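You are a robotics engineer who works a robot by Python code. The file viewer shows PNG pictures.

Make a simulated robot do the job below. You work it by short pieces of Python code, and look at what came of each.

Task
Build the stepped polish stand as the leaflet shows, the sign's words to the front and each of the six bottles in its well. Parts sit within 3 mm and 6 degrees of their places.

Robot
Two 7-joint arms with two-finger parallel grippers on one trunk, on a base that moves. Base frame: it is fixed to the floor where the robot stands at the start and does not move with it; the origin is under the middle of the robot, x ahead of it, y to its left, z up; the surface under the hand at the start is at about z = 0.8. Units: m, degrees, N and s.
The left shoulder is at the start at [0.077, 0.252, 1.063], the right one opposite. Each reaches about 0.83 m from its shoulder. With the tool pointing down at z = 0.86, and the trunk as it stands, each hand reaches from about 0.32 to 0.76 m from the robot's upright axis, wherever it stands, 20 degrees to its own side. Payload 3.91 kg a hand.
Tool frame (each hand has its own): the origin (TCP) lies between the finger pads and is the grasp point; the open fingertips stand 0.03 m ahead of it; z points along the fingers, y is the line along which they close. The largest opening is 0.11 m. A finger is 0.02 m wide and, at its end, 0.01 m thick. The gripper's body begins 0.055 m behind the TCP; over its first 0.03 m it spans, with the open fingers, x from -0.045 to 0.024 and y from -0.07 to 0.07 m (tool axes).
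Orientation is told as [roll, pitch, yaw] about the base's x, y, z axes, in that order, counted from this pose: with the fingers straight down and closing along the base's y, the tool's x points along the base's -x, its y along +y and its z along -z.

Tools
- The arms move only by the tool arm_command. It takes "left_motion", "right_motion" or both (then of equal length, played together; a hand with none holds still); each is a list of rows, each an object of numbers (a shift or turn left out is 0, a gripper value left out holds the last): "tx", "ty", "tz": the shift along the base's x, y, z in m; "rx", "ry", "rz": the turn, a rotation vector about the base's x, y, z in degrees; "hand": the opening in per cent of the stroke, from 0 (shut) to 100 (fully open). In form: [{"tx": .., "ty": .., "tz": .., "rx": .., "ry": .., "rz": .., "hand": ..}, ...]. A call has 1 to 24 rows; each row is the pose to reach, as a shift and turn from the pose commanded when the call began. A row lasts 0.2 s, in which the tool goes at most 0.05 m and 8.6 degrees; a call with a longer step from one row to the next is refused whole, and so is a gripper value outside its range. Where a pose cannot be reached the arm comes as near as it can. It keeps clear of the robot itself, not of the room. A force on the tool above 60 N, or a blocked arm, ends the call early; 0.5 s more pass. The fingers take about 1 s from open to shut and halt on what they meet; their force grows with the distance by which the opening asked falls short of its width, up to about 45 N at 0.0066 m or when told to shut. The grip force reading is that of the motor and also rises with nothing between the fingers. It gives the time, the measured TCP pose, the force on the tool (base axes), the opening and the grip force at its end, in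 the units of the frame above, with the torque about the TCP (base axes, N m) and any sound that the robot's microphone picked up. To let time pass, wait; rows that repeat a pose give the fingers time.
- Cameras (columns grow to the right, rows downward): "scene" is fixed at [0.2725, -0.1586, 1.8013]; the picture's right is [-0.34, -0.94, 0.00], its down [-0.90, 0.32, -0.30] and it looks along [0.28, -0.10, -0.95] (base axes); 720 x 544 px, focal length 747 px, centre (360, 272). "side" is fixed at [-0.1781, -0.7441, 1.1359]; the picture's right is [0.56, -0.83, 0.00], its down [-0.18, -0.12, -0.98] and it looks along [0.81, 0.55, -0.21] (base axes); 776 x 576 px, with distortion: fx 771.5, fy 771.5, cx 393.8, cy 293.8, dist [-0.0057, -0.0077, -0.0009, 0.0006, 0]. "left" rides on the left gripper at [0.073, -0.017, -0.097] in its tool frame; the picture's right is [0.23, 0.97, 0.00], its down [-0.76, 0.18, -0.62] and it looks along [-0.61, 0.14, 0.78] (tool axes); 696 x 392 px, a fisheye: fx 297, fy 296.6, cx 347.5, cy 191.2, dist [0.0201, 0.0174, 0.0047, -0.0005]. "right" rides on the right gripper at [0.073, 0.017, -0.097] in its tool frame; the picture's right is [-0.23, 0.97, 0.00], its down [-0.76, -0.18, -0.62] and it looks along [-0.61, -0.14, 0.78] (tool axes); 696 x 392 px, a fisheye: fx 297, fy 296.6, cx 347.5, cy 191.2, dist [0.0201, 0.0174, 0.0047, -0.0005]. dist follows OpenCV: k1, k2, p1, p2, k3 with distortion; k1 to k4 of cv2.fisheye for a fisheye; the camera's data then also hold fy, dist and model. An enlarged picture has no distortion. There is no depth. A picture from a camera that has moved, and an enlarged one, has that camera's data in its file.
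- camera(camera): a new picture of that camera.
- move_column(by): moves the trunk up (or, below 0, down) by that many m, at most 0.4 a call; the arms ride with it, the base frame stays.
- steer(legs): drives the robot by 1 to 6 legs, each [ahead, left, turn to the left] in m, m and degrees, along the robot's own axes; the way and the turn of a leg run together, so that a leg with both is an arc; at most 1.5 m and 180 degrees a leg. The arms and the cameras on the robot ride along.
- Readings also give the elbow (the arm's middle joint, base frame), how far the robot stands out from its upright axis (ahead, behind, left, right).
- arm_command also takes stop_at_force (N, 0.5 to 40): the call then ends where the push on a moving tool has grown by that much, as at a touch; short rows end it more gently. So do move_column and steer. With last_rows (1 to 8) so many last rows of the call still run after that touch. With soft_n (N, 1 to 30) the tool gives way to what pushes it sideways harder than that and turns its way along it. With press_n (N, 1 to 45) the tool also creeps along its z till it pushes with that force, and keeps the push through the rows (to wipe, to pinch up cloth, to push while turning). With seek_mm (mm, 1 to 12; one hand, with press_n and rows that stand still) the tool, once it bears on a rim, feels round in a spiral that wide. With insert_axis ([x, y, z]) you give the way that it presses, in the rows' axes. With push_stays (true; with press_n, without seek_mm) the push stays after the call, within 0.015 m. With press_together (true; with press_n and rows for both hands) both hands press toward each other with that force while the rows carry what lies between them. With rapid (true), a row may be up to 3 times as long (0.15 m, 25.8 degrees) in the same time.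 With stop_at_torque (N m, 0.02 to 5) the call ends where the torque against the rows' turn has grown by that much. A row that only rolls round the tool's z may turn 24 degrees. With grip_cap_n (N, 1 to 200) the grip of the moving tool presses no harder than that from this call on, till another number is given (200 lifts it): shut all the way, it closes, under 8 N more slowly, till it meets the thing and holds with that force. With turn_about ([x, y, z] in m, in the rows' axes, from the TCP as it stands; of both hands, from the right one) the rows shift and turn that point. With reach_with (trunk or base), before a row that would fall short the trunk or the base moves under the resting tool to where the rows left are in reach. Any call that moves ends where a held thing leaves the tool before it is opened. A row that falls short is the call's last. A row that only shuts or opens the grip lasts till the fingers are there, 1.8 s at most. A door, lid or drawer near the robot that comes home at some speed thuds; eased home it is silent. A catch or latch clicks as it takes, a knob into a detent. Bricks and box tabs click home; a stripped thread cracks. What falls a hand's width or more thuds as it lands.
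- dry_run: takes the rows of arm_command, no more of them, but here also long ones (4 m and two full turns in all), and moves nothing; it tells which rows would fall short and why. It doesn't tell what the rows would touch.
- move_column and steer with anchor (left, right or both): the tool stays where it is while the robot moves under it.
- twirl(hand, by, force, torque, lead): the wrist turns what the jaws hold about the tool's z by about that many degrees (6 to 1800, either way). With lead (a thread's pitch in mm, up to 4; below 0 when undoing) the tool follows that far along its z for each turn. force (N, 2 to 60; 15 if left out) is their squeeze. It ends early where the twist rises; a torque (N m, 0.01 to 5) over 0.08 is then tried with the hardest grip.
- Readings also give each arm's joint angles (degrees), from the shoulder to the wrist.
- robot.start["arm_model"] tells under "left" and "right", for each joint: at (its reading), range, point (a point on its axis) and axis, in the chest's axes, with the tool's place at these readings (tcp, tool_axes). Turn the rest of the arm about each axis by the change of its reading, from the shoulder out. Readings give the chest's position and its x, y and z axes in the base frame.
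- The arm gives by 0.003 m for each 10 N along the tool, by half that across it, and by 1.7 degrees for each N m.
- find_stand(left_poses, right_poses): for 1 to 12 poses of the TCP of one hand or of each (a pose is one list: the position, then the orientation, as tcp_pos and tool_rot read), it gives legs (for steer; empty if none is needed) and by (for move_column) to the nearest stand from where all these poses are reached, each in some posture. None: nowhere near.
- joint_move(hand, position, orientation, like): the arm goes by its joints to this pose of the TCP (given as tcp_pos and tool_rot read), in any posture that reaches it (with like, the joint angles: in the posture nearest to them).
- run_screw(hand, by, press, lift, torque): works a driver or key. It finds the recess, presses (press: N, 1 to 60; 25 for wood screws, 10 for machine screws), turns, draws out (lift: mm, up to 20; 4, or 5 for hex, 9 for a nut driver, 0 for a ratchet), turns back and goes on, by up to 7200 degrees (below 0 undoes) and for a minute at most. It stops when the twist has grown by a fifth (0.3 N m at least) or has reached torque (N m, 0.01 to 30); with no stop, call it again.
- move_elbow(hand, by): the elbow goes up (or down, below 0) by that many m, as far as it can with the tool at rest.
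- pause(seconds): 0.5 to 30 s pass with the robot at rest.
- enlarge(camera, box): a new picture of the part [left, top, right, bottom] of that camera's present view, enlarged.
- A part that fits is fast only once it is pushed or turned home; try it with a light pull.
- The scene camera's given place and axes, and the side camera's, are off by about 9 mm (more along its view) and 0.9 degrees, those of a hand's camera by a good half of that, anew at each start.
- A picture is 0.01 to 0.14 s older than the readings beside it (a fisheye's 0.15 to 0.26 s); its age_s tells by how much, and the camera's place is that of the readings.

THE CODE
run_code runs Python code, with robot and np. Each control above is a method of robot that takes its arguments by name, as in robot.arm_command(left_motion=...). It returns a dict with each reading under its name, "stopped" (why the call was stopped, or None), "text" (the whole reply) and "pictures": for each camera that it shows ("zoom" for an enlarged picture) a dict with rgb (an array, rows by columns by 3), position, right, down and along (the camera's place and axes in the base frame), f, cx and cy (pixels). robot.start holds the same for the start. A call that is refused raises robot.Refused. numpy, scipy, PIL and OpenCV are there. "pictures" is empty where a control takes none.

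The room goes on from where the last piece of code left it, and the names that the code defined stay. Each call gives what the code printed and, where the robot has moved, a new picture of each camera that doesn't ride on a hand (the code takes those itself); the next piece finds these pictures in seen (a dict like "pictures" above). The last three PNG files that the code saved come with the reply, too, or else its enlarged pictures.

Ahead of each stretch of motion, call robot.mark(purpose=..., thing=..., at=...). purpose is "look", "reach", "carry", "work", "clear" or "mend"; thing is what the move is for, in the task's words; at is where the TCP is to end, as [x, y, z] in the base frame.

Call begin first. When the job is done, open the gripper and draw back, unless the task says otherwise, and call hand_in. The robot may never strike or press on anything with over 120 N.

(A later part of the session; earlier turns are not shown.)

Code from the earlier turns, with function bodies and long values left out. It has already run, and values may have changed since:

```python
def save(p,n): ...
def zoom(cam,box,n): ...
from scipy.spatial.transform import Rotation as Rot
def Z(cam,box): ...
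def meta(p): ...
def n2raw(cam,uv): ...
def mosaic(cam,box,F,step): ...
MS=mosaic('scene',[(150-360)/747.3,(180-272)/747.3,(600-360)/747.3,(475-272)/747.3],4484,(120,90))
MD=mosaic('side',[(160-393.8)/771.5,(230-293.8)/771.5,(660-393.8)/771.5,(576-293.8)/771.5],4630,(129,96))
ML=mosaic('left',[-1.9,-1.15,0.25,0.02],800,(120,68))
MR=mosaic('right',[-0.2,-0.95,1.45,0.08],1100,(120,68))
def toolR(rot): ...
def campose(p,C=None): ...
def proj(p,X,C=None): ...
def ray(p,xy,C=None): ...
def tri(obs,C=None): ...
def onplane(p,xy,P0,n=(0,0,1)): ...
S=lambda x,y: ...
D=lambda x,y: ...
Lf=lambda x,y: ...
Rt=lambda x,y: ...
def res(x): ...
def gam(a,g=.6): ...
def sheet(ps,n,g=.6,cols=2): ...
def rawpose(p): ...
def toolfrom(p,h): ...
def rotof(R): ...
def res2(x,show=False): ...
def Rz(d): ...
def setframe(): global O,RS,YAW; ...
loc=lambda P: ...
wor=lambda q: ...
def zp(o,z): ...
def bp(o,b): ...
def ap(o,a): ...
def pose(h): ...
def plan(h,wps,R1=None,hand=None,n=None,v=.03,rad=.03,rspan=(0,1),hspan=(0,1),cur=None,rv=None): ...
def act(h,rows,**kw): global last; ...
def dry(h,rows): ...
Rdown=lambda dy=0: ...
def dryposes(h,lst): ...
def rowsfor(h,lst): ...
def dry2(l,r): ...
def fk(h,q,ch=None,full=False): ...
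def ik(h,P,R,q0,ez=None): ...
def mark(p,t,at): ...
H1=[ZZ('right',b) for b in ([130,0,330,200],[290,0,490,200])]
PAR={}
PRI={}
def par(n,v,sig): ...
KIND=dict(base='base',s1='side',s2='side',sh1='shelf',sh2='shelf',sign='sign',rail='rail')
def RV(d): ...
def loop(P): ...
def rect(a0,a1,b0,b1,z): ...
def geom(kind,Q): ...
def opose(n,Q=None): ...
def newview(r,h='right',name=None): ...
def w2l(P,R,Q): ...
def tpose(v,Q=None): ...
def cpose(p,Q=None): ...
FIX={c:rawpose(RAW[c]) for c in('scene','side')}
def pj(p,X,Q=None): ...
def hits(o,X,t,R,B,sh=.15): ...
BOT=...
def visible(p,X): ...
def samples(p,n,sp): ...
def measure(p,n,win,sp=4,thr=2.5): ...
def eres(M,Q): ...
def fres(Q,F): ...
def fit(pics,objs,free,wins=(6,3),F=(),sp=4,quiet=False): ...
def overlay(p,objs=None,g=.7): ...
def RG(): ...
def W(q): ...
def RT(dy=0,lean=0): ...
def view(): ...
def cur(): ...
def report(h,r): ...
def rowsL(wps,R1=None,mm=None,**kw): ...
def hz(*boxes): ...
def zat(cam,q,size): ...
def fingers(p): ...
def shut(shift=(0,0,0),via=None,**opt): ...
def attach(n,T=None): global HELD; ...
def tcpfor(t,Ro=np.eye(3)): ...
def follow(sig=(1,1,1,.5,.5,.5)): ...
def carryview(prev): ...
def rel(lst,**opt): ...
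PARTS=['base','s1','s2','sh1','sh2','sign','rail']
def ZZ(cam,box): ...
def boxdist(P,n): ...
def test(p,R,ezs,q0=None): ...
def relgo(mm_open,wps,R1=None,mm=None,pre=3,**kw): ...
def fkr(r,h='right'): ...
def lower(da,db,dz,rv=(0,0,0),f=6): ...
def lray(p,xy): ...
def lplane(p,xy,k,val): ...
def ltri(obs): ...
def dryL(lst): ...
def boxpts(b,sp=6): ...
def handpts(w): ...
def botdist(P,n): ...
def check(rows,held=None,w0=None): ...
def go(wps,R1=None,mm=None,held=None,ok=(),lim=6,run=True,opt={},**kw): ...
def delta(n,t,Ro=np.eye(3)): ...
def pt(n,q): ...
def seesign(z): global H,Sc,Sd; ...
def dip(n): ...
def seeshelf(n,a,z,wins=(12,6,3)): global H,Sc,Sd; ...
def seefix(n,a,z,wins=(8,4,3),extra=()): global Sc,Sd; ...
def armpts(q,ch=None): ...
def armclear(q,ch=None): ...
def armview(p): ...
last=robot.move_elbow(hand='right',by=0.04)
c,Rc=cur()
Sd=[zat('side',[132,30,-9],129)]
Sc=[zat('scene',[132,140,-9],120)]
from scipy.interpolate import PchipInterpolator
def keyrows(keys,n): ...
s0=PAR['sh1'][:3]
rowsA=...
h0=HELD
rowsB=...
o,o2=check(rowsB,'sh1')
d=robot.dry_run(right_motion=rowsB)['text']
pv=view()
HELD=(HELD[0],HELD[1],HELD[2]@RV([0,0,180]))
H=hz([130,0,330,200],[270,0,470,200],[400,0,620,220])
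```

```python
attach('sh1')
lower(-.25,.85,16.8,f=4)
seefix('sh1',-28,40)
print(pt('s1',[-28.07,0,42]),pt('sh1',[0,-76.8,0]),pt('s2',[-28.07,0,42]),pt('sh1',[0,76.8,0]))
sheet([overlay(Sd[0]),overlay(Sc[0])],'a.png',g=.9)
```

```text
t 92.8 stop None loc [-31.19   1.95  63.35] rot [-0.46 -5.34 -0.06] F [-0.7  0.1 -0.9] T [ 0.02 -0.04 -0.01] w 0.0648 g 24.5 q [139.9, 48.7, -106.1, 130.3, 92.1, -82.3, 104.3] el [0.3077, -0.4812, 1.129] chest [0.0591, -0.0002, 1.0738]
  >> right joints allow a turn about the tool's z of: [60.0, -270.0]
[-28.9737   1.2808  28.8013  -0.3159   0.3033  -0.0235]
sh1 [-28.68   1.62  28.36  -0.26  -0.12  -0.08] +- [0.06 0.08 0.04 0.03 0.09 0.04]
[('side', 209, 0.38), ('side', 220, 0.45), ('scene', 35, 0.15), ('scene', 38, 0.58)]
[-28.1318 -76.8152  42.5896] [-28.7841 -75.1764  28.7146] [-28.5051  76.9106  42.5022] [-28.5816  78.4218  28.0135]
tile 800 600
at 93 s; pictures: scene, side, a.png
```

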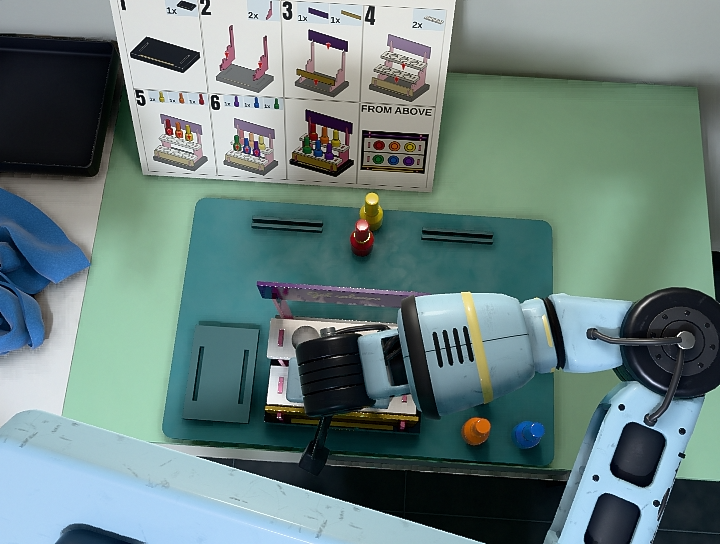

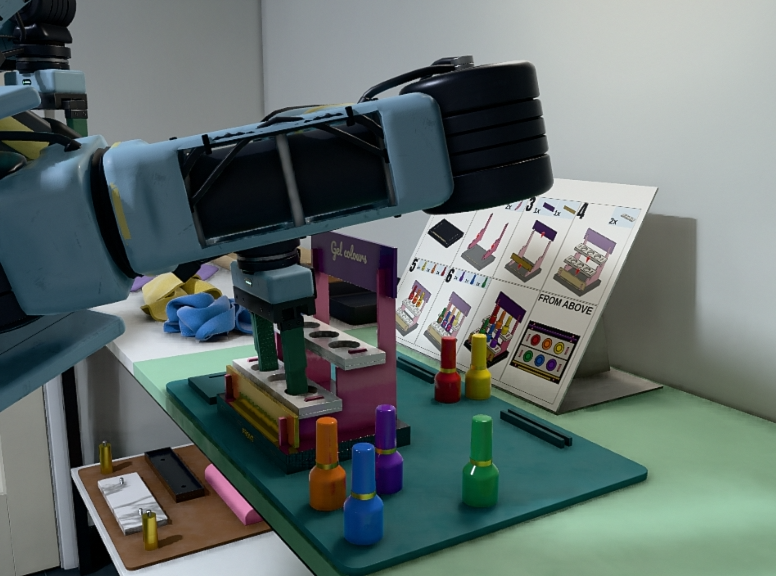

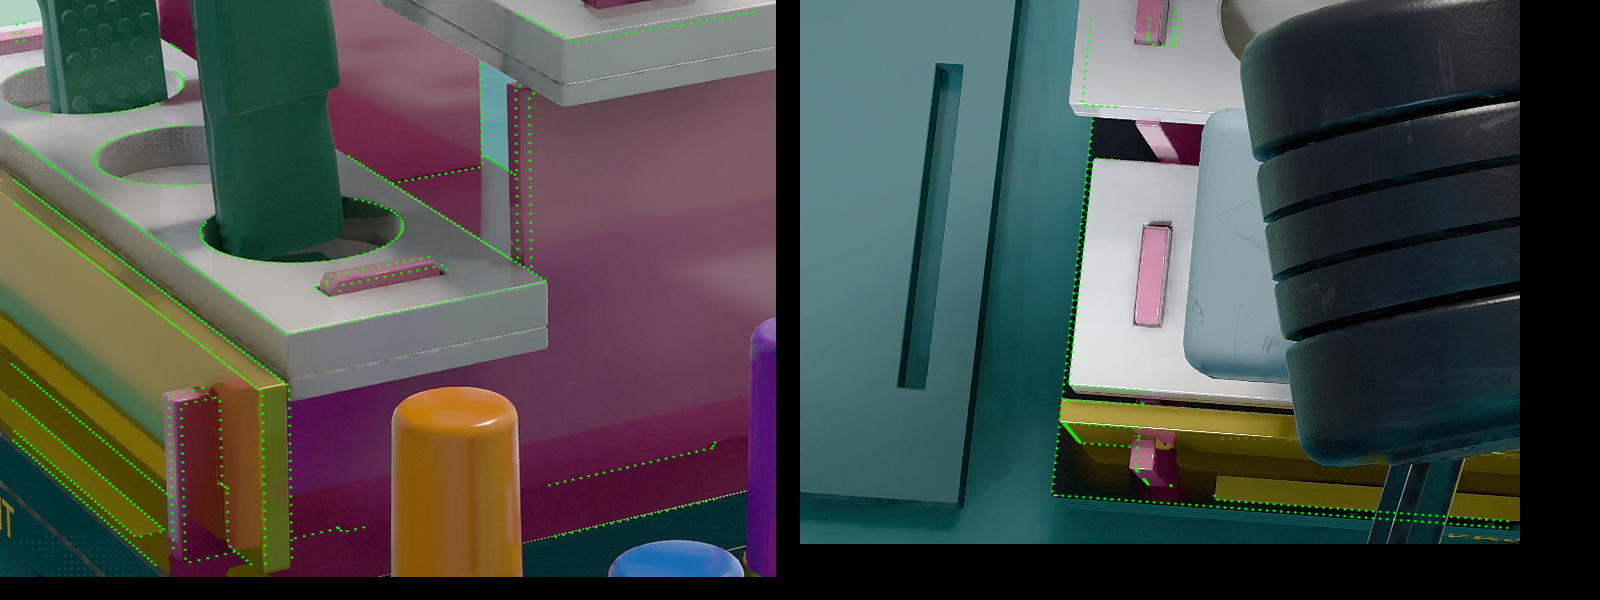

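```python
def seeall(roll=None,wins=(10,5,3),objs=('s1','s2','sign','sh2','sh1','rail')):
    global Sd,Sc
    if roll is not None:
        k=-np.radians(roll)
        par('s1',[-.1,-76.8+k*10,.5,roll,0,0],[1,1,1,2,.5,.5]); par('s2',[-.4,76.9+k*10,.5,roll,0,0],[1,1,1,2,.5,.5])
        par('sign',[57.1,-.2+k*156,136.8,0,0,0],[1,3,1,.5,2,.5]); par('sh2',[22.2,k*80,69.8,0,.2,.3],[1,2,1,.5,.5,.5])
    Sd=[zat('side',[57,0,150],150),zat('side',[0,0,60],200)]; Sc=[zat('scene',[50,70,130],120),zat('scene',[50,-70,130],120),zat('scene',[-30,70,40],120),zat('scene',[-30,-70,40],120)]
    fit(Sd+Sc,list(objs),list(objs),wins=wins,sp=2)
seeall(-1.5)
sheet([overlay(Sd[0]),overlay(Sc[0])],'a.png',g=.9)
```

```text
s1 [ -0.59 -76.37   0.95  -1.04  -0.43  -0.1 ] +- [0.13 0.17 0.11 0.12 0.07 0.14]
s2 [-0.56 77.05  0.55 -1.9   0.1  -0.12] +- [0.13 0.14 0.14 0.08 0.09 0.08]
sign [ 56.5    4.63 136.88   0.01   0.18   0.04] +- [0.05 0.08 0.04 0.05 0.07 0.03]
sh2 [21.85  2.45 69.91  0.02  0.23  0.17] +- [0.08 0.07 0.06 0.05 0.13 0.06]
sh1 [-28.65   1.59  28.39  -0.25   0.06  -0.05] +- [0.08 0.08 0.06 0.05 0.16 0.05]
rail [-55.11   0.36   2.72   0.07  -3.03  -0.06] +- [0.14 0.2  0.1  0.09 0.23 0.05]
[('side', 442, 0.18), ('side', 1181, 0.3), ('scene', 388, 0.36), ('scene', 178, 0.54), ('scene', 102, 0.26), ('scene', 199, 0.54)]
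tile 800 600
at 93 s; pictures: a.png
```

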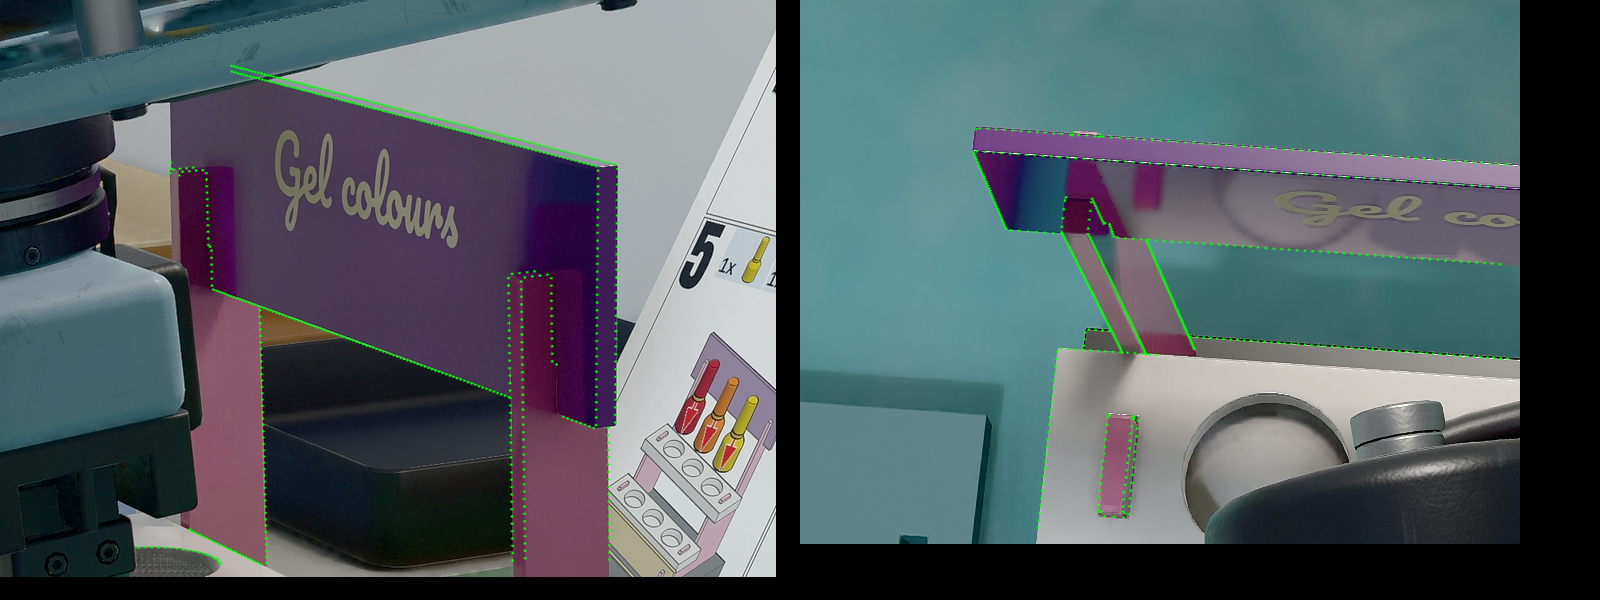

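```python
attach('sh1')
rel([[.1,-.4,-.1],[.2,-.85,-.25],[.3,-1.25,-.4]])
seefix('sh1',-28,40,wins=(10,5,3))
b=PAR['sh1'][1]; seeall(-np.sign(b)*max(0,abs(b)-.5)*1.6,wins=(12,6,3))
sheet([overlay(Sd[0]),overlay(Sc[0])],'a.png',g=.9)
```

```text
t 93.7 stop None loc [-30.9   -0.01  63.89] rot [-0.45 -5.38 -0.06] F [ 0.1  0.2 -1.1] T [ 0.    0.   -0.01] w 0.0648 g 24.6 q [140.0, 49.1, -106.1, 130.5, 92.1, -82.4, 104.1] el [0.3047, -0.4833, 1.1286] chest [0.0591, -0.0001, 1.0738]
  >> right joints allow a turn about the tool's z of: [60.0, -270.0]
[-28.332   -0.3677  28.9409  -0.2446   0.0187  -0.0492]
sh1 [-28.63  -0.28  28.79  -0.26  -0.14  -0.03] +- [0.06 0.07 0.04 0.03 0.09 0.04]
[('side', 225, 0.37), ('side', 227, 0.48), ('scene', 35, 0.12), ('scene', 50, 0.63)]
s1 [ -0.57 -76.56   0.57   0.25  -0.02  -0.03] +- [0.11 0.12 0.1  0.09 0.06 0.09]
s2 [-0.61 76.96  0.44  0.2   0.11 -0.03] +- [0.13 0.12 0.15 0.07 0.09 0.07]
sign [ 56.49  -0.77 136.81   0.01   0.18   0.04] +- [0.05 0.08 0.04 0.04 0.07 0.03]
sh2 [21.84 -0.17 69.81  0.02  0.21  0.18] +- [0.08 0.06 0.06 0.05 0.13 0.07]
sh1 [-28.58  -0.32  28.83  -0.25   0.    -0.01] +- [0.07 0.07 0.06 0.05 0.16 0.05]
rail [-54.75   0.62   2.4   -0.03  -3.58  -0.05] +- [0.13 0.32 0.09 0.08 0.22 0.05]
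[('side', 448, 0.16), ('side', 1198, 0.25), ('scene', 389, 0.27), ('scene', 202, 0.64), ('scene', 122, 0.2), ('scene', 189, 0.5)]
tile 800 600
at 94 s; pictures: scene, side, a.png
```

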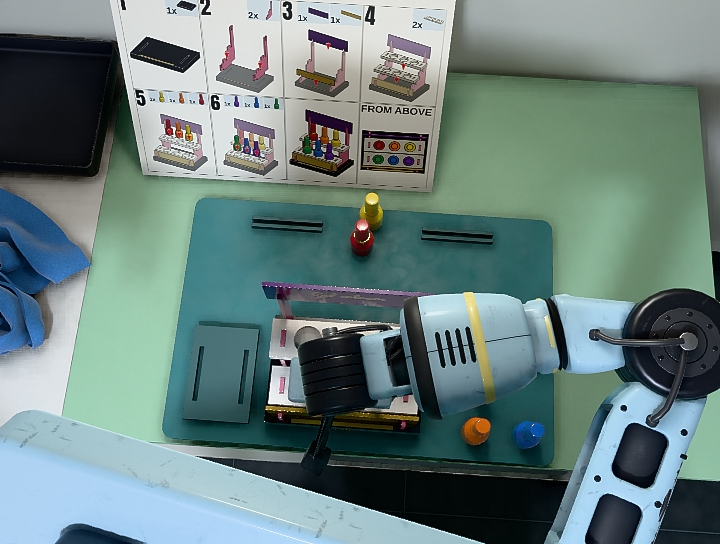

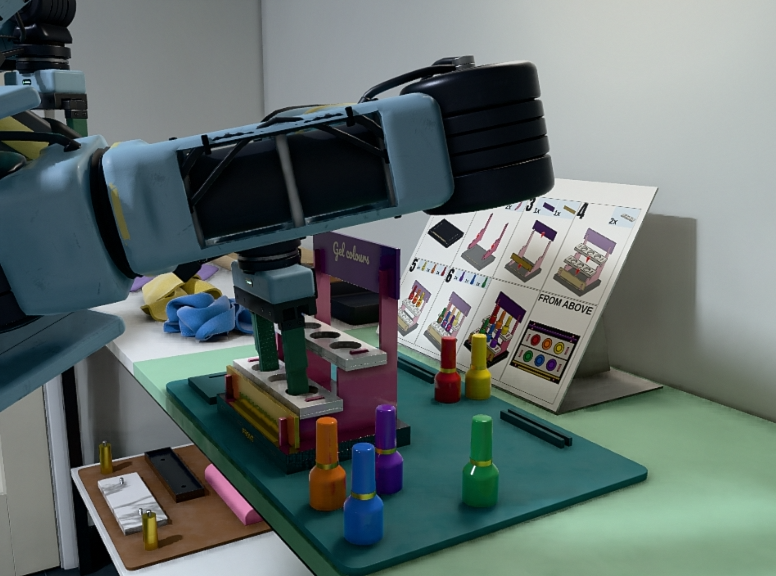

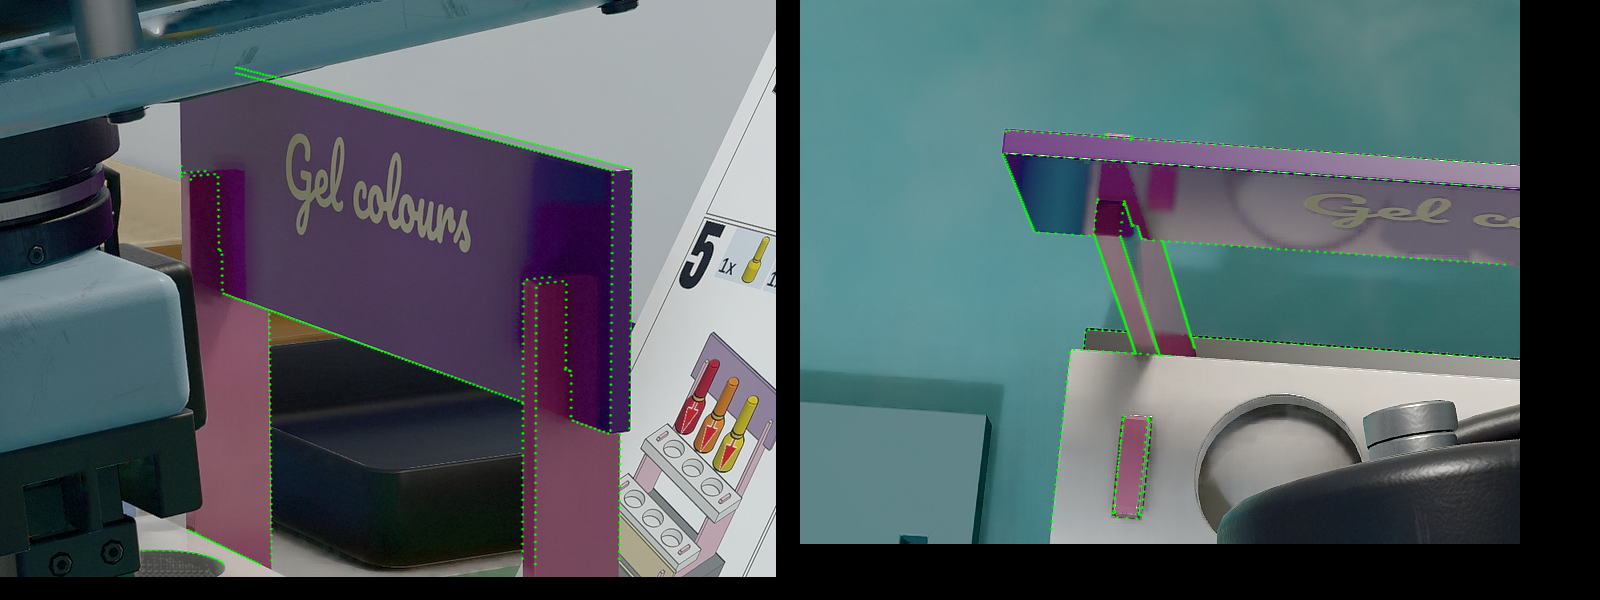

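```python
# bottles in the edge model: outline as seen from the camera
par('Dbottle',[16.15,9.45,8.95,79],[.3,.3,.3,.7])
for n in BOT: KIND[n]='bottle'; par(n,BOT[n]+[0,0,0],[2,2,.3,.1,.1,.001])
_geom=geom
def edges(n,p,Q):
    if KIND[n]!='bottle': return _geom(KIND[n],Q)[0]
    t,R=opose(n,Q); o=(cpose(p,Q)[0]-t)@R; d=np.hypot(o[0],o[1]); ph=np.arctan2(o[1],o[0]); rb,r0,r1,h=Q['Dbottle']; E=[]
    P=lambda r,a,z:[r*np.cos(a),r*np.sin(a),z]
    for s in(1,-1):
        a=ph+s*np.arccos(min(1,rb/d)); E.append([P(rb,a,3),P(rb,a,22)])
        a=ph+s*np.arccos(min(1,r0/d)); E.append([P(r0,a,44),P(r1,a,75)])
    w=np.arccos(min(.9,rb/d)); A=ph+np.linspace(-w,w,13); E+=[[P(rb-.15,a,1.3),P(rb-.15,b,1.3)] for a,b in zip(A,A[1:])]
    A=ph+np.pi+np.linspace(-1.3,1.3,9); E+=[[P(r1-.7,a,h-.8),P(r1-.7,b,h-.8)] for a,b in zip(A,A[1:])]
    return np.array(E)
def samples(p,n,sp):
    E=edges(n,p,PAR); t,R=opose(n); Wd=E@R.T+t; L=np.linalg.norm(E[:,1]-E[:,0],axis=1); I=[];U=[]
    for i in range(len(E)):
        k=max(1,int(L[i]/sp)); u=(np.arange(k)+.5)/k; I+=[i]*k; U+=list(u)
    I=np.array(I);U=np.array(U); X=Wd[I,0]+(Wd[I,1]-Wd[I,0])*U[:,None]; xy=pj(p,X); tg=pj(p,X+(Wd[I,1]-Wd[I,0])/L[I,None]*.5)-xy
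    own=BOT.get(n)
    if own is not None: BOT[n]=[999,999,999]
    vis=visible(p,X)
    if own is not None: BOT[n]=own
    h,w=p['rgb'].shape[:2]; ok=vis&(xy[:,0]>12)&(xy[:,0]<w-12)&(xy[:,1]>12)&(xy[:,1]<h-12)
    for m in p.get('mask',[]): ok&=~((xy[:,0]>m[0])&(xy[:,0]<m[2])&(xy[:,1]>m[1])&(xy[:,1]<m[3]))
    if 'q' in p:   # the arm hides things from the fixed cameras
        o=cpose(p)[0]; J=[w2l(x,np.eye(3),PAR)[0] for x in fk('right',p['q'],full=True)[2]]; dd=X-o; dd/=np.linalg.norm(dd,axis=1)[:,None]
        for c in np.r_[np.linspace(J[1],J[3],10),np.linspace(J[3],J[5],10)[:-2]]: ok&=np.linalg.norm(np.cross(dd,c-o),axis=1)>62
    tg=tg[ok]; tg/=np.linalg.norm(tg,axis=1)[:,None]+1e-9
    return I[ok],U[ok],xy[ok],tg
def eres(M,Q):
    out=[]
    for p,n,I,U,m,nr,w in M:
        t,R=opose(n,Q); Wd=edges(n,p,Q)@R.T+t; out.append(np.nan_to_num(((pj(p,Wd[I,0]+(Wd[I,1]-Wd[I,0])*U[:,None],Q)-m)*nr).sum(1)))
    return out
_zat=zat
def zat(cam,q,size):
    p=_zat(cam,q,size)
    if cam in FIX: p['q']=last['right_joint angles']
    return p
fit([MS,MD,ML,MR]+H1,list(BOT),list(BOT)+['Dbottle'],wins=(6,4,3),sp=2)
for n in BOT: BOT[n]=list(PAR[n][:3])
test(np.array([184,-8,62.]),RT(),[1.06,1.09],q0=[126,43,-94,80,93,-90,61]); test(np.array([223,-18,62.]),RT(),[1.06,1.09],q0=[126,43,-94,80,93,-90,61])
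c=cur()[0]
mark('clear','lower shelf',W(c+[-10,0,150]))
rel([[0,0,0,78]])
par('sh1',[-28.6,-.3,27.9,0,0,0],[1,1,1,.5,1,.5]); par('rail',[-57,0,2.3,0,.3,0],[1,1,1,.5,1,.5])
y=PAR['yellow'][:3]; mark('reach','yellow bottle',W([y[0],y[1],62]))
pv=view(); go([[c[0]-3,c[1],100],[-25,0,262],[y[0],y[1],262],[y[0]+.5,y[1],62]],RT(),mm=38,rad=[.015,.07,.09],rspan=(.2,.6),hspan=(.2,.7),v=.04,ok=('sh1',)); carryview(pv)
print(armclear(last['right_joint angles']))
seeall(0)
H=hz([200,0,420,220],[290,20,450,180])
sheet([overlay(H[0],['yellow','red']),overlay(Sd[1]),overlay(Sc[2]),fingers(zat('side',y+[0,0,60],129))],'a.png',g=.9)
```

```text
Traceback (most recent call last):
  File "code58", line 42, in <module>
    fit([MS,MD,ML,MR]+H1,list(BOT),list(BOT)+['Dbottle'],wins=(6,4,3),sp=2)
    ~~~^^^^^^^^^^^^^^^^^^^^^^^^^^^^^^^^^^^^^^^^^^^^^^^^^^^^^^^^^^^^^^^^^^^^
  File "code20", line 113, in fit
    w0=np.concatenate([m[6] for m in M]); x=np.concatenate([PAR[n] for n in free]); ne=len(w0)
ValueError: need at least one array to concatenate
at 94 s; pictures: none, as the robot has not moved
```

```python
class OL(list):
    def __contains__(s,n): return n in BOT or list.__contains__(s,n)
_fit=fit
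def fit(pics,*a,**k):
    for p in pics: p['objs']=OL(p['objs'])
    return _fit(pics,*a,**k)
fit([MS,MD,ML,MR]+H1,list(BOT),list(BOT)+['Dbottle'],wins=(6,4,3),sp=2)
for n in BOT: BOT[n]=list(PAR[n][:3])
test(np.array([184,-8,62.]),RT(),[1.06,1.09],q0=[126,43,-94,80,93,-90,61]); test(np.array([223,-18,62.]),RT(),[1.06,1.09],q0=[126,43,-94,80,93,-90,61])
```

```text
red [183.99  -7.73 -20.83  -0.01   0.01   0.  ] +- [0.11 0.09 0.11 0.08 0.09 0.  ]
yellow [222.54 -18.1  -20.78  -0.04   0.01   0.  ] +- [0.14 0.1  0.12 0.09 0.09 0.  ]
green [  56.98 -235.15  -20.86    0.01    0.03    0.  ] +- [0.08 0.09 0.11 0.08 0.08 0.  ]
purple [  -2.84 -170.29  -20.77    0.01    0.07    0.  ] +- [0.08 0.08 0.12 0.08 0.08 0.  ]
orange [ -62.67 -170.27  -20.73    0.02    0.04   -0.  ] +- [0.06 0.09 0.09 0.08 0.07 0.  ]
blue [ -62.69 -235.16  -20.82    0.02    0.04   -0.  ] +- [0.06 0.08 0.1  0.08 0.07 0.  ]
Dbottle [16.26  9.6   9.13 79.25] +- [0.03 0.04 0.04 0.08]
[('scene', 428, 0.37), ('side', 418, 0.38), ('left', 114, 0.42), ('right', 400, 0.44), ('right', 240, 0.43), ('right', 1, 0.0)]
[184.  -8.  62.] [121.  43. -85.  80.  88. -94.  61.] 0.0 [ 0.341 -0.457  1.06 ] {'s1': 42, 's2': 109, 'sign': 24}
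[184.  -8.  62.] [129.  43. -98.  80.  95. -88.  61.] 0.0 [ 0.34  -0.457  1.09 ] {'s1': 52, 's2': 109, 'sign': 34}
[223. -18.  62.] [121.  40. -84.  69.  87. -94.  53.] 0.0 [ 0.352 -0.442  1.06 ] {'s1': 55, 's2': 144, 'sign': 41}
[223. -18.  62.] [129.  40. -98.  69.  96. -88.  53.] 0.0 [ 0.351 -0.442  1.09 ] {'s1': 65, 's2': 144, 'sign': 49}
at 94 s; pictures: none, as the robot has not moved
```

```python
c=cur()[0]
mark('clear','lower shelf',W(c+[-10,0,150]))
rel([[0,0,0,78]])
par('sh1',[-28.6,-.3,27.9,0,0,0],[1,1,1,.5,1,.5]); par('rail',[-57,0,2.3,0,.3,0],[1,1,1,.5,1,.5])
y=PAR['yellow'][:3]; mark('reach','yellow bottle',W([y[0],y[1],62]))
pv=view(); go([[c[0]-3,c[1],100],[-25,0,262],[y[0],y[1],262],[y[0]+.5,y[1],62]],RT(),mm=38,rad=[.015,.07,.09],rspan=(.2,.6),hspan=(.2,.7),v=.04,ok=('sh1',)); carryview(pv)
print(armclear(last['right_joint angles']))
seeall(0)
H=hz([200,0,420,220],[290,20,450,180])
sheet([overlay(H[0],['yellow','red']),overlay(Sd[1]),overlay(Sc[2]),fingers(zat('side',y+[0,0,60],129))],'a.png',g=.9)
```

```text
t 94.3 stop None loc [-31.1    0.23  63.81] rot [-0.38 -5.33 -0.34] F [ 0.7  0.3 -0.5] T [-0.    0.01  0.  ] w 0.0778 g 0.1 q [139.9, 49.1, -106.0, 130.5, 92.1, -82.4, 104.4] el [0.3047, -0.4833, 1.1286] chest [0.059, -0.0001, 1.0738]
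  >> right joints allow a turn about the tool's z of: [60.0, -270.0]
19 rows; hand {'s1': 25.0, 's2': 25.5, 'sh1': 0.0, 'sh2': 18.4, 'rail': 15.6, 'red': 20.3, 'yellow': 9.1} held {}
t 98.4 stop None loc [223.65 -16.5   57.63] rot [-0.08  0.08  0.19] F [-0.6 -0.9 -0.4] T [ 0.01  0.01 -0.01] w 0.0379 g 0.1 q [130.3, 39.1, -102.3, 68.5, 98.5, -85.8, 52.3] el [0.3525, -0.4389, 1.0977] chest [0.0596, 0.0003, 1.0734]
  >> right joints allow a turn about the tool's z of: [120.0, -220.0]
{'s1': 65, 's2': 142, 'sign': 49}
s1 [ -0.55 -76.69   0.56  -0.1   -0.01  -0.1 ] +- [0.1  0.06 0.1  0.04 0.05 0.04]
s2 [-0.47 77.04  0.55 -0.01  0.03 -0.06] +- [0.11 0.09 0.09 0.06 0.08 0.05]
sign [ 56.47  -0.3  136.75  -0.07   0.22   0.02] +- [0.06 0.07 0.09 0.1  0.06 0.04]
sh2 [21.93  0.21 69.76 -0.03  0.25  0.15] +- [0.04 0.04 0.04 0.03 0.11 0.03]
sh1 [-28.53  -0.1   27.83  -0.02   0.07  -0.27] +- [0.04 0.04 0.04 0.04 0.11 0.03]
rail [-56.96   0.01   2.32  -0.01   0.31  -0.04] +- [0.07 0.1  0.08 0.08 0.14 0.04]
[('side', 332, 0.29), ('side', 1524, 0.3), ('scene', 479, 0.33), ('scene', 482, 0.27), ('scene', 573, 0.27), ('scene', 579, 0.34)]
tile 800 700
at 98 s; pictures: scene, side, a.png
```

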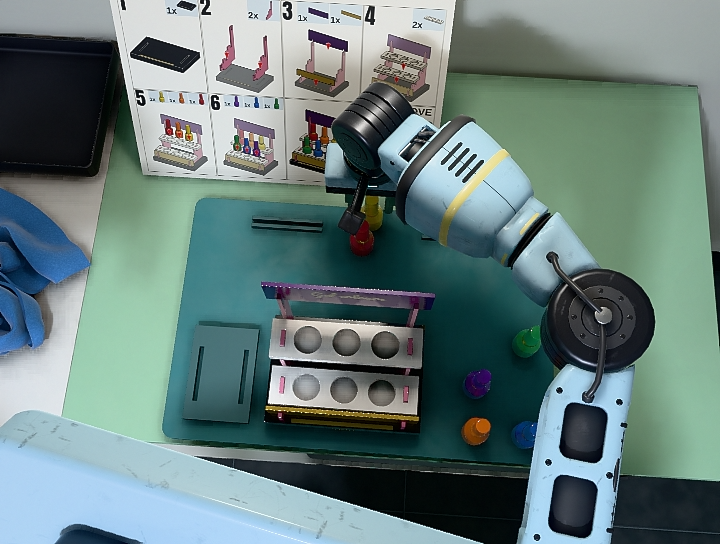

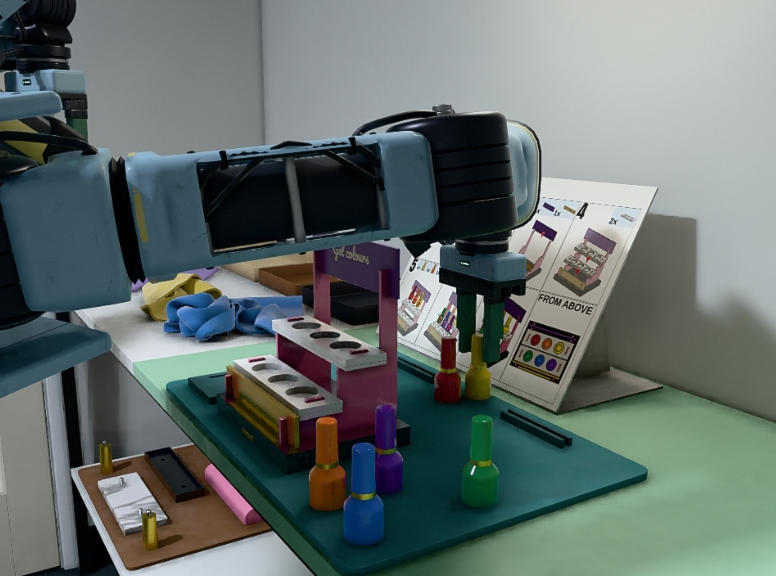

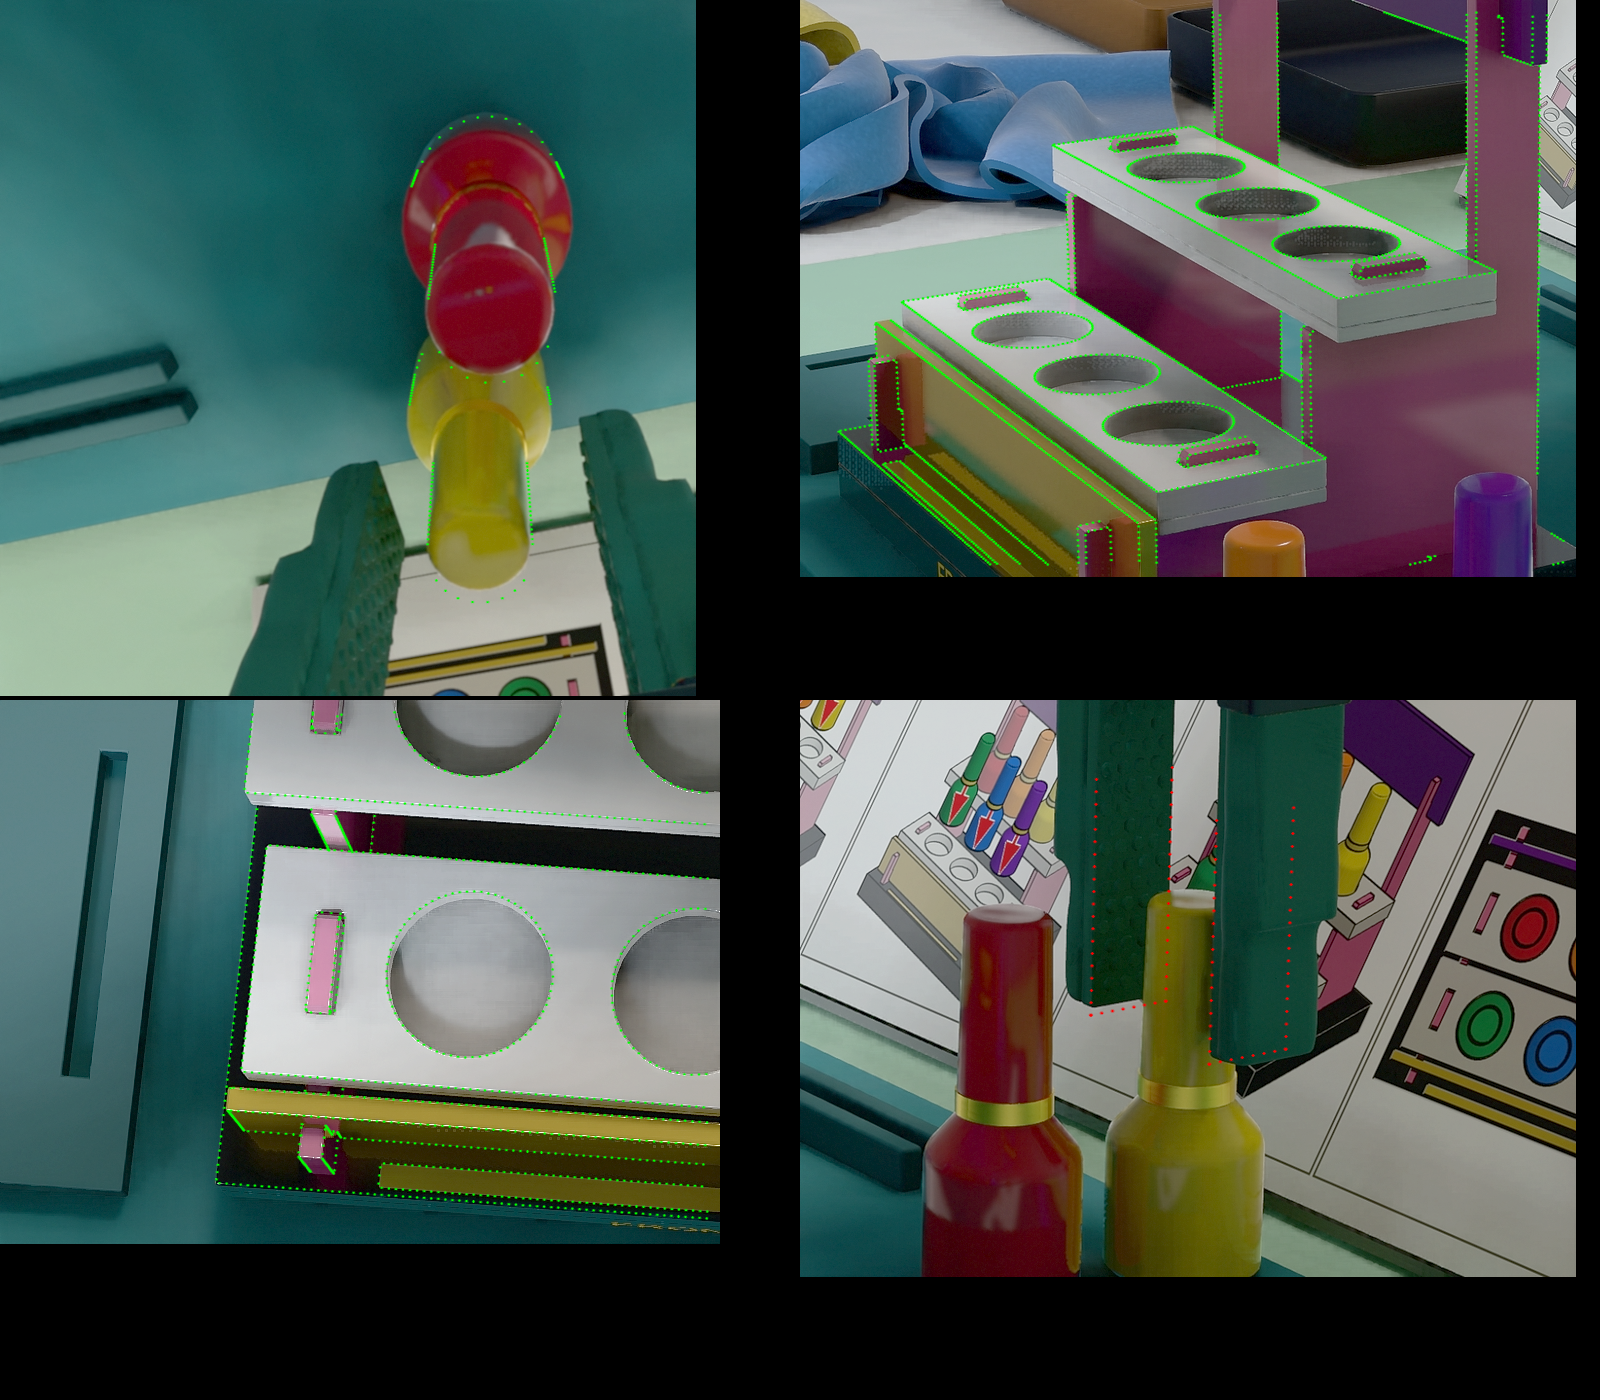

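```python
WELL=dict(red=('sh2',1),orange=('sh2',0),yellow=('sh2',-1),green=('sh1',1),blue=('sh1',0),purple=('sh1',-1))
def well(n): s,k=WELL[n]; return pt(s,[0,k*46.83,4.0])
def gripbottle(n,others=()):
    H=hz([200,0,420,220],[290,20,450,180]); v=view(); PRI[v]=(PAR[v].copy()*[1,1,1,0,0,0],np.array([1,1,1,.05,.05,.05]))
    fit(H,[n,*others],[v],wins=(18,10,5,3),sp=2); T=cur(); d=PAR[n][:3]-T[0]; print('off',d)
    assert np.abs(d[:2]).max()<4
    shut([d[0]*.8,d[1]*.8,0] if np.abs(d[:2]).max()>.7 else [0,0,0],via=24,grip_cap_n=28); carryview(v)
    assert .014<last['right_gripper_width']<.021
    PAR[n][1]=cur()[0][1]; attach(n)
def seebottle(n,wins=(14,7,3)):
    global H,Sd
    follow((1,1,1,.6,.6,.001)); BOT[n]=list(PAR[n][:3])
    H=hz([130,0,330,200],[250,0,450,200],[400,0,620,220]); Sd=[zat('side',PAR[n][:3]+[0,0,30],129)]
    fit(H,PARTS,[view()],wins=(16,8,3),sp=3,quiet=True); follow((1,1,1,.6,.6,.001)); BOT[n]=list(PAR[n][:3]); print('pred',PAR[n])
    fit(H[1:2]+Sd,[n],[n],wins=wins,sp=1.5); BOT[n]=list(PAR[n][:3]); attach(n); print('to well',well(n)-PAR[n][:3])
    sheet([overlay(H[1],[n,WELL[n][0]]),overlay(Sd[0],[n,WELL[n][0]])],'a.png',g=.9)
n='yellow'; gripbottle(n,['red'])
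p,R=tcpfor(well(n)+[0,0,13]); c=cur()[0]
mark('carry','yellow bottle',W(p-[0,0,13]))
pv=view(); go([[c[0],c[1],165],[c[0]-45,c[1]-5,300],[p[0],p[1],300],p],R,held=n,rad=[.02,.07,.04],v=.034,ok=('sh2',)); carryview(pv)
seebottle(n)
```

```text
V43 [-0.3   0.08  4.99 -0.01  0.   -0.03] +- [0.11 0.05 0.31 0.04 0.05 0.04]
[('right', 124, 0.82), ('right', 109, 0.9)]
off [ -0.8035  -1.6738 -83.3979]
t 99.7 stop None loc [223.12 -18.67  57.58] rot [-0.01 -0.05  0.11] F [ 0.7  0.1 -0.4] T [ 0.    0.   -0.04] w 0.0178 g 25.8 q [130.3, 39.6, -102.2, 69.1, 98.3, -85.7, 52.5] el [0.3512, -0.4438, 1.0971] chest [0.0596, 0.0003, 1.0734]
  >> right joints allow a turn about the tool's z of: [120.0, -220.0]
19 rows; hand {'s1': 15.7, 'sign': 21.9, 'red': 18.9} held {'s1': 11.5, 'sh2': 4.9, 'sign': 12.1, 'red': 7.9, 'leaflet': 30.0}
t 104.0 stop None loc [ 21.73 -48.37 166.73] rot [0.   0.31 0.12] F [-0.7  0.3 -0.8] T [ 0.   -0.01  0.03] w 0.0177 g 26.0 q [147.0, 57.6, -97.3, 117.8, 108.4, -96.0, 84.3] el [0.2634, -0.5162, 1.1462] chest [0.0597, -0.0004, 1.0746]
  >> right joints allow a turn about the tool's z of: [90.0, -260.0]
pred [ 21.206  -48.3653  84.9727  -0.0749   0.2466   0.039 ]
yellow [ 20.97 -47.99  87.22   0.35   0.49   0.04] +- [0.08 0.09 0.12 0.23 0.15 0.  ]
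[('right', 54, 0.16), ('side', 71, 0.41)]
to well [  1.1021   1.3645 -13.4388]
tile 800 700
at 104 s; pictures: scene, side, a.png
```

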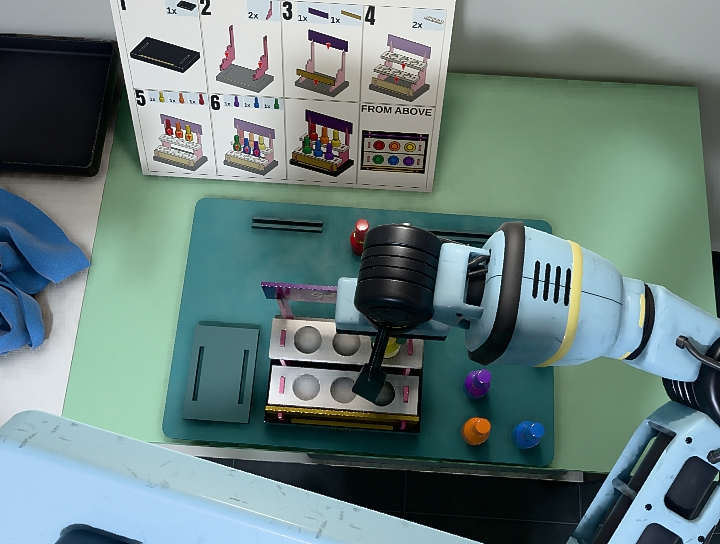

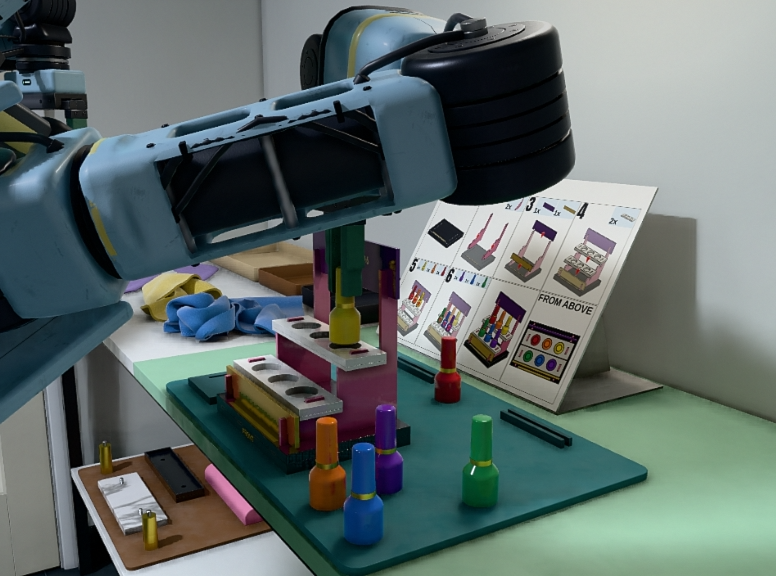

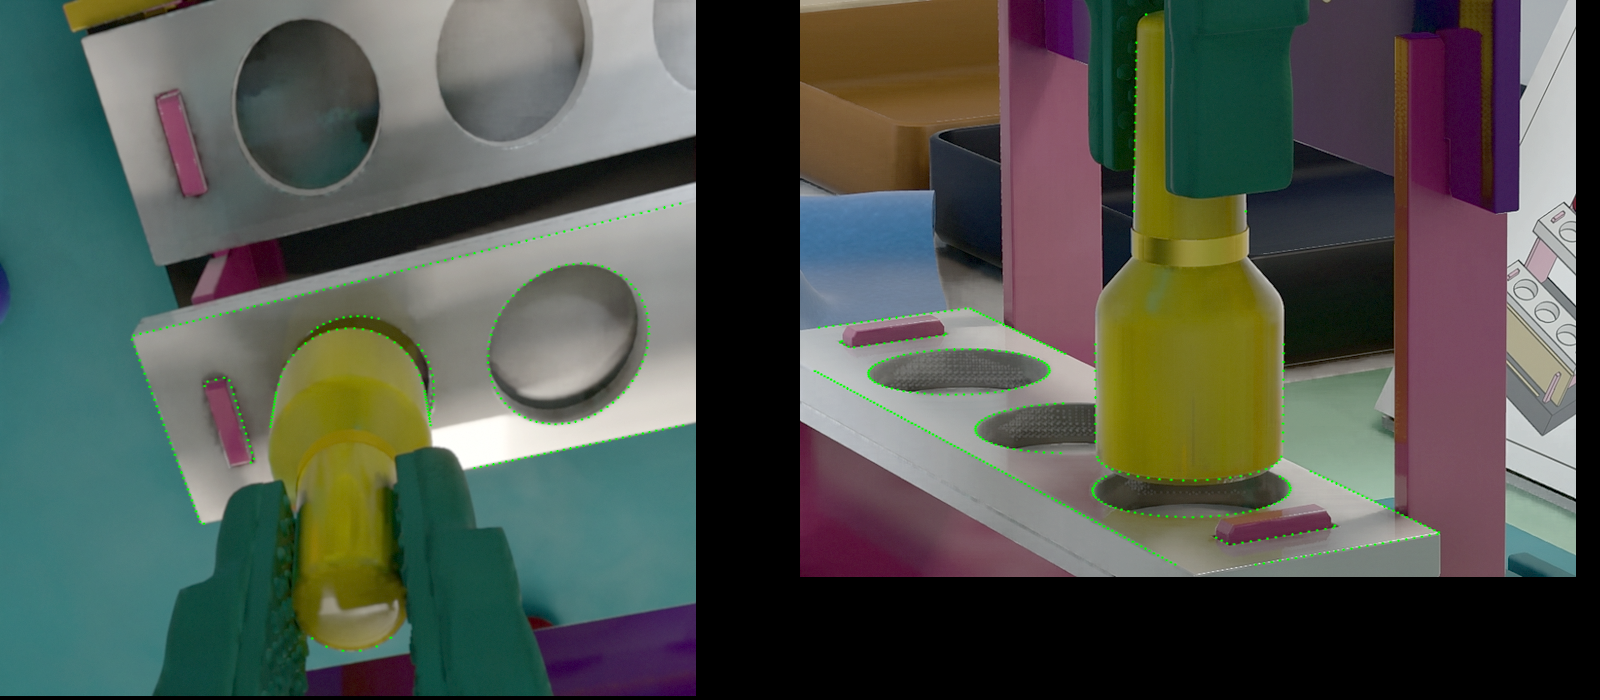

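```python
def setbottle(n,g=.65):
    d=well(n)-PAR[n][:3]; assert np.abs(d[:2]).max()<4 and -18<d[2]<-8
    lower(d[0]*g,d[1]*g,-d[2]+.2,f=3); seebottle(n,wins=(8,4,3))
setbottle('yellow')
```

```text
t 106.0 stop stopped in row 7 (right hand): the force on the tool changed by as much as was asked; the commanded pose now lies on the row's line, as far along as the tool got loc [ 23.43 -46.98 152.74] rot [-0.06  0.29  0.06] F [-0.4 -0.5  0.1] T [ 0.02 -0.02  0.  ] w 0.0177 g 26.2 q [146.4, 57.6, -99.1, 118.3, 107.0, -94.1, 84.3] el [0.2641, -0.5147, 1.1475] chest [0.0604, -0.0004, 1.0748]
  >> right joints allow a turn about the tool's z of: [90.0, -260.0]
  >> stopped in row 7 (right hand): the force on the tool changed by as much as was asked; the commanded pose now lies on the row's line, as far along as the tool got
pred [ 22.5882 -46.4383  74.0917   0.3321   0.4522   0.0582]
yellow [ 22.57 -46.41  73.79   0.43   0.56   0.06] +- [0.16 0.14 0.27 0.25 0.2  0.  ]
[('right', 25, 0.3), ('side', 40, 0.44)]
to well [-0.5014 -0.2101 -0.0072]
tile 800 700
at 106 s; pictures: scene, side, a.png
```

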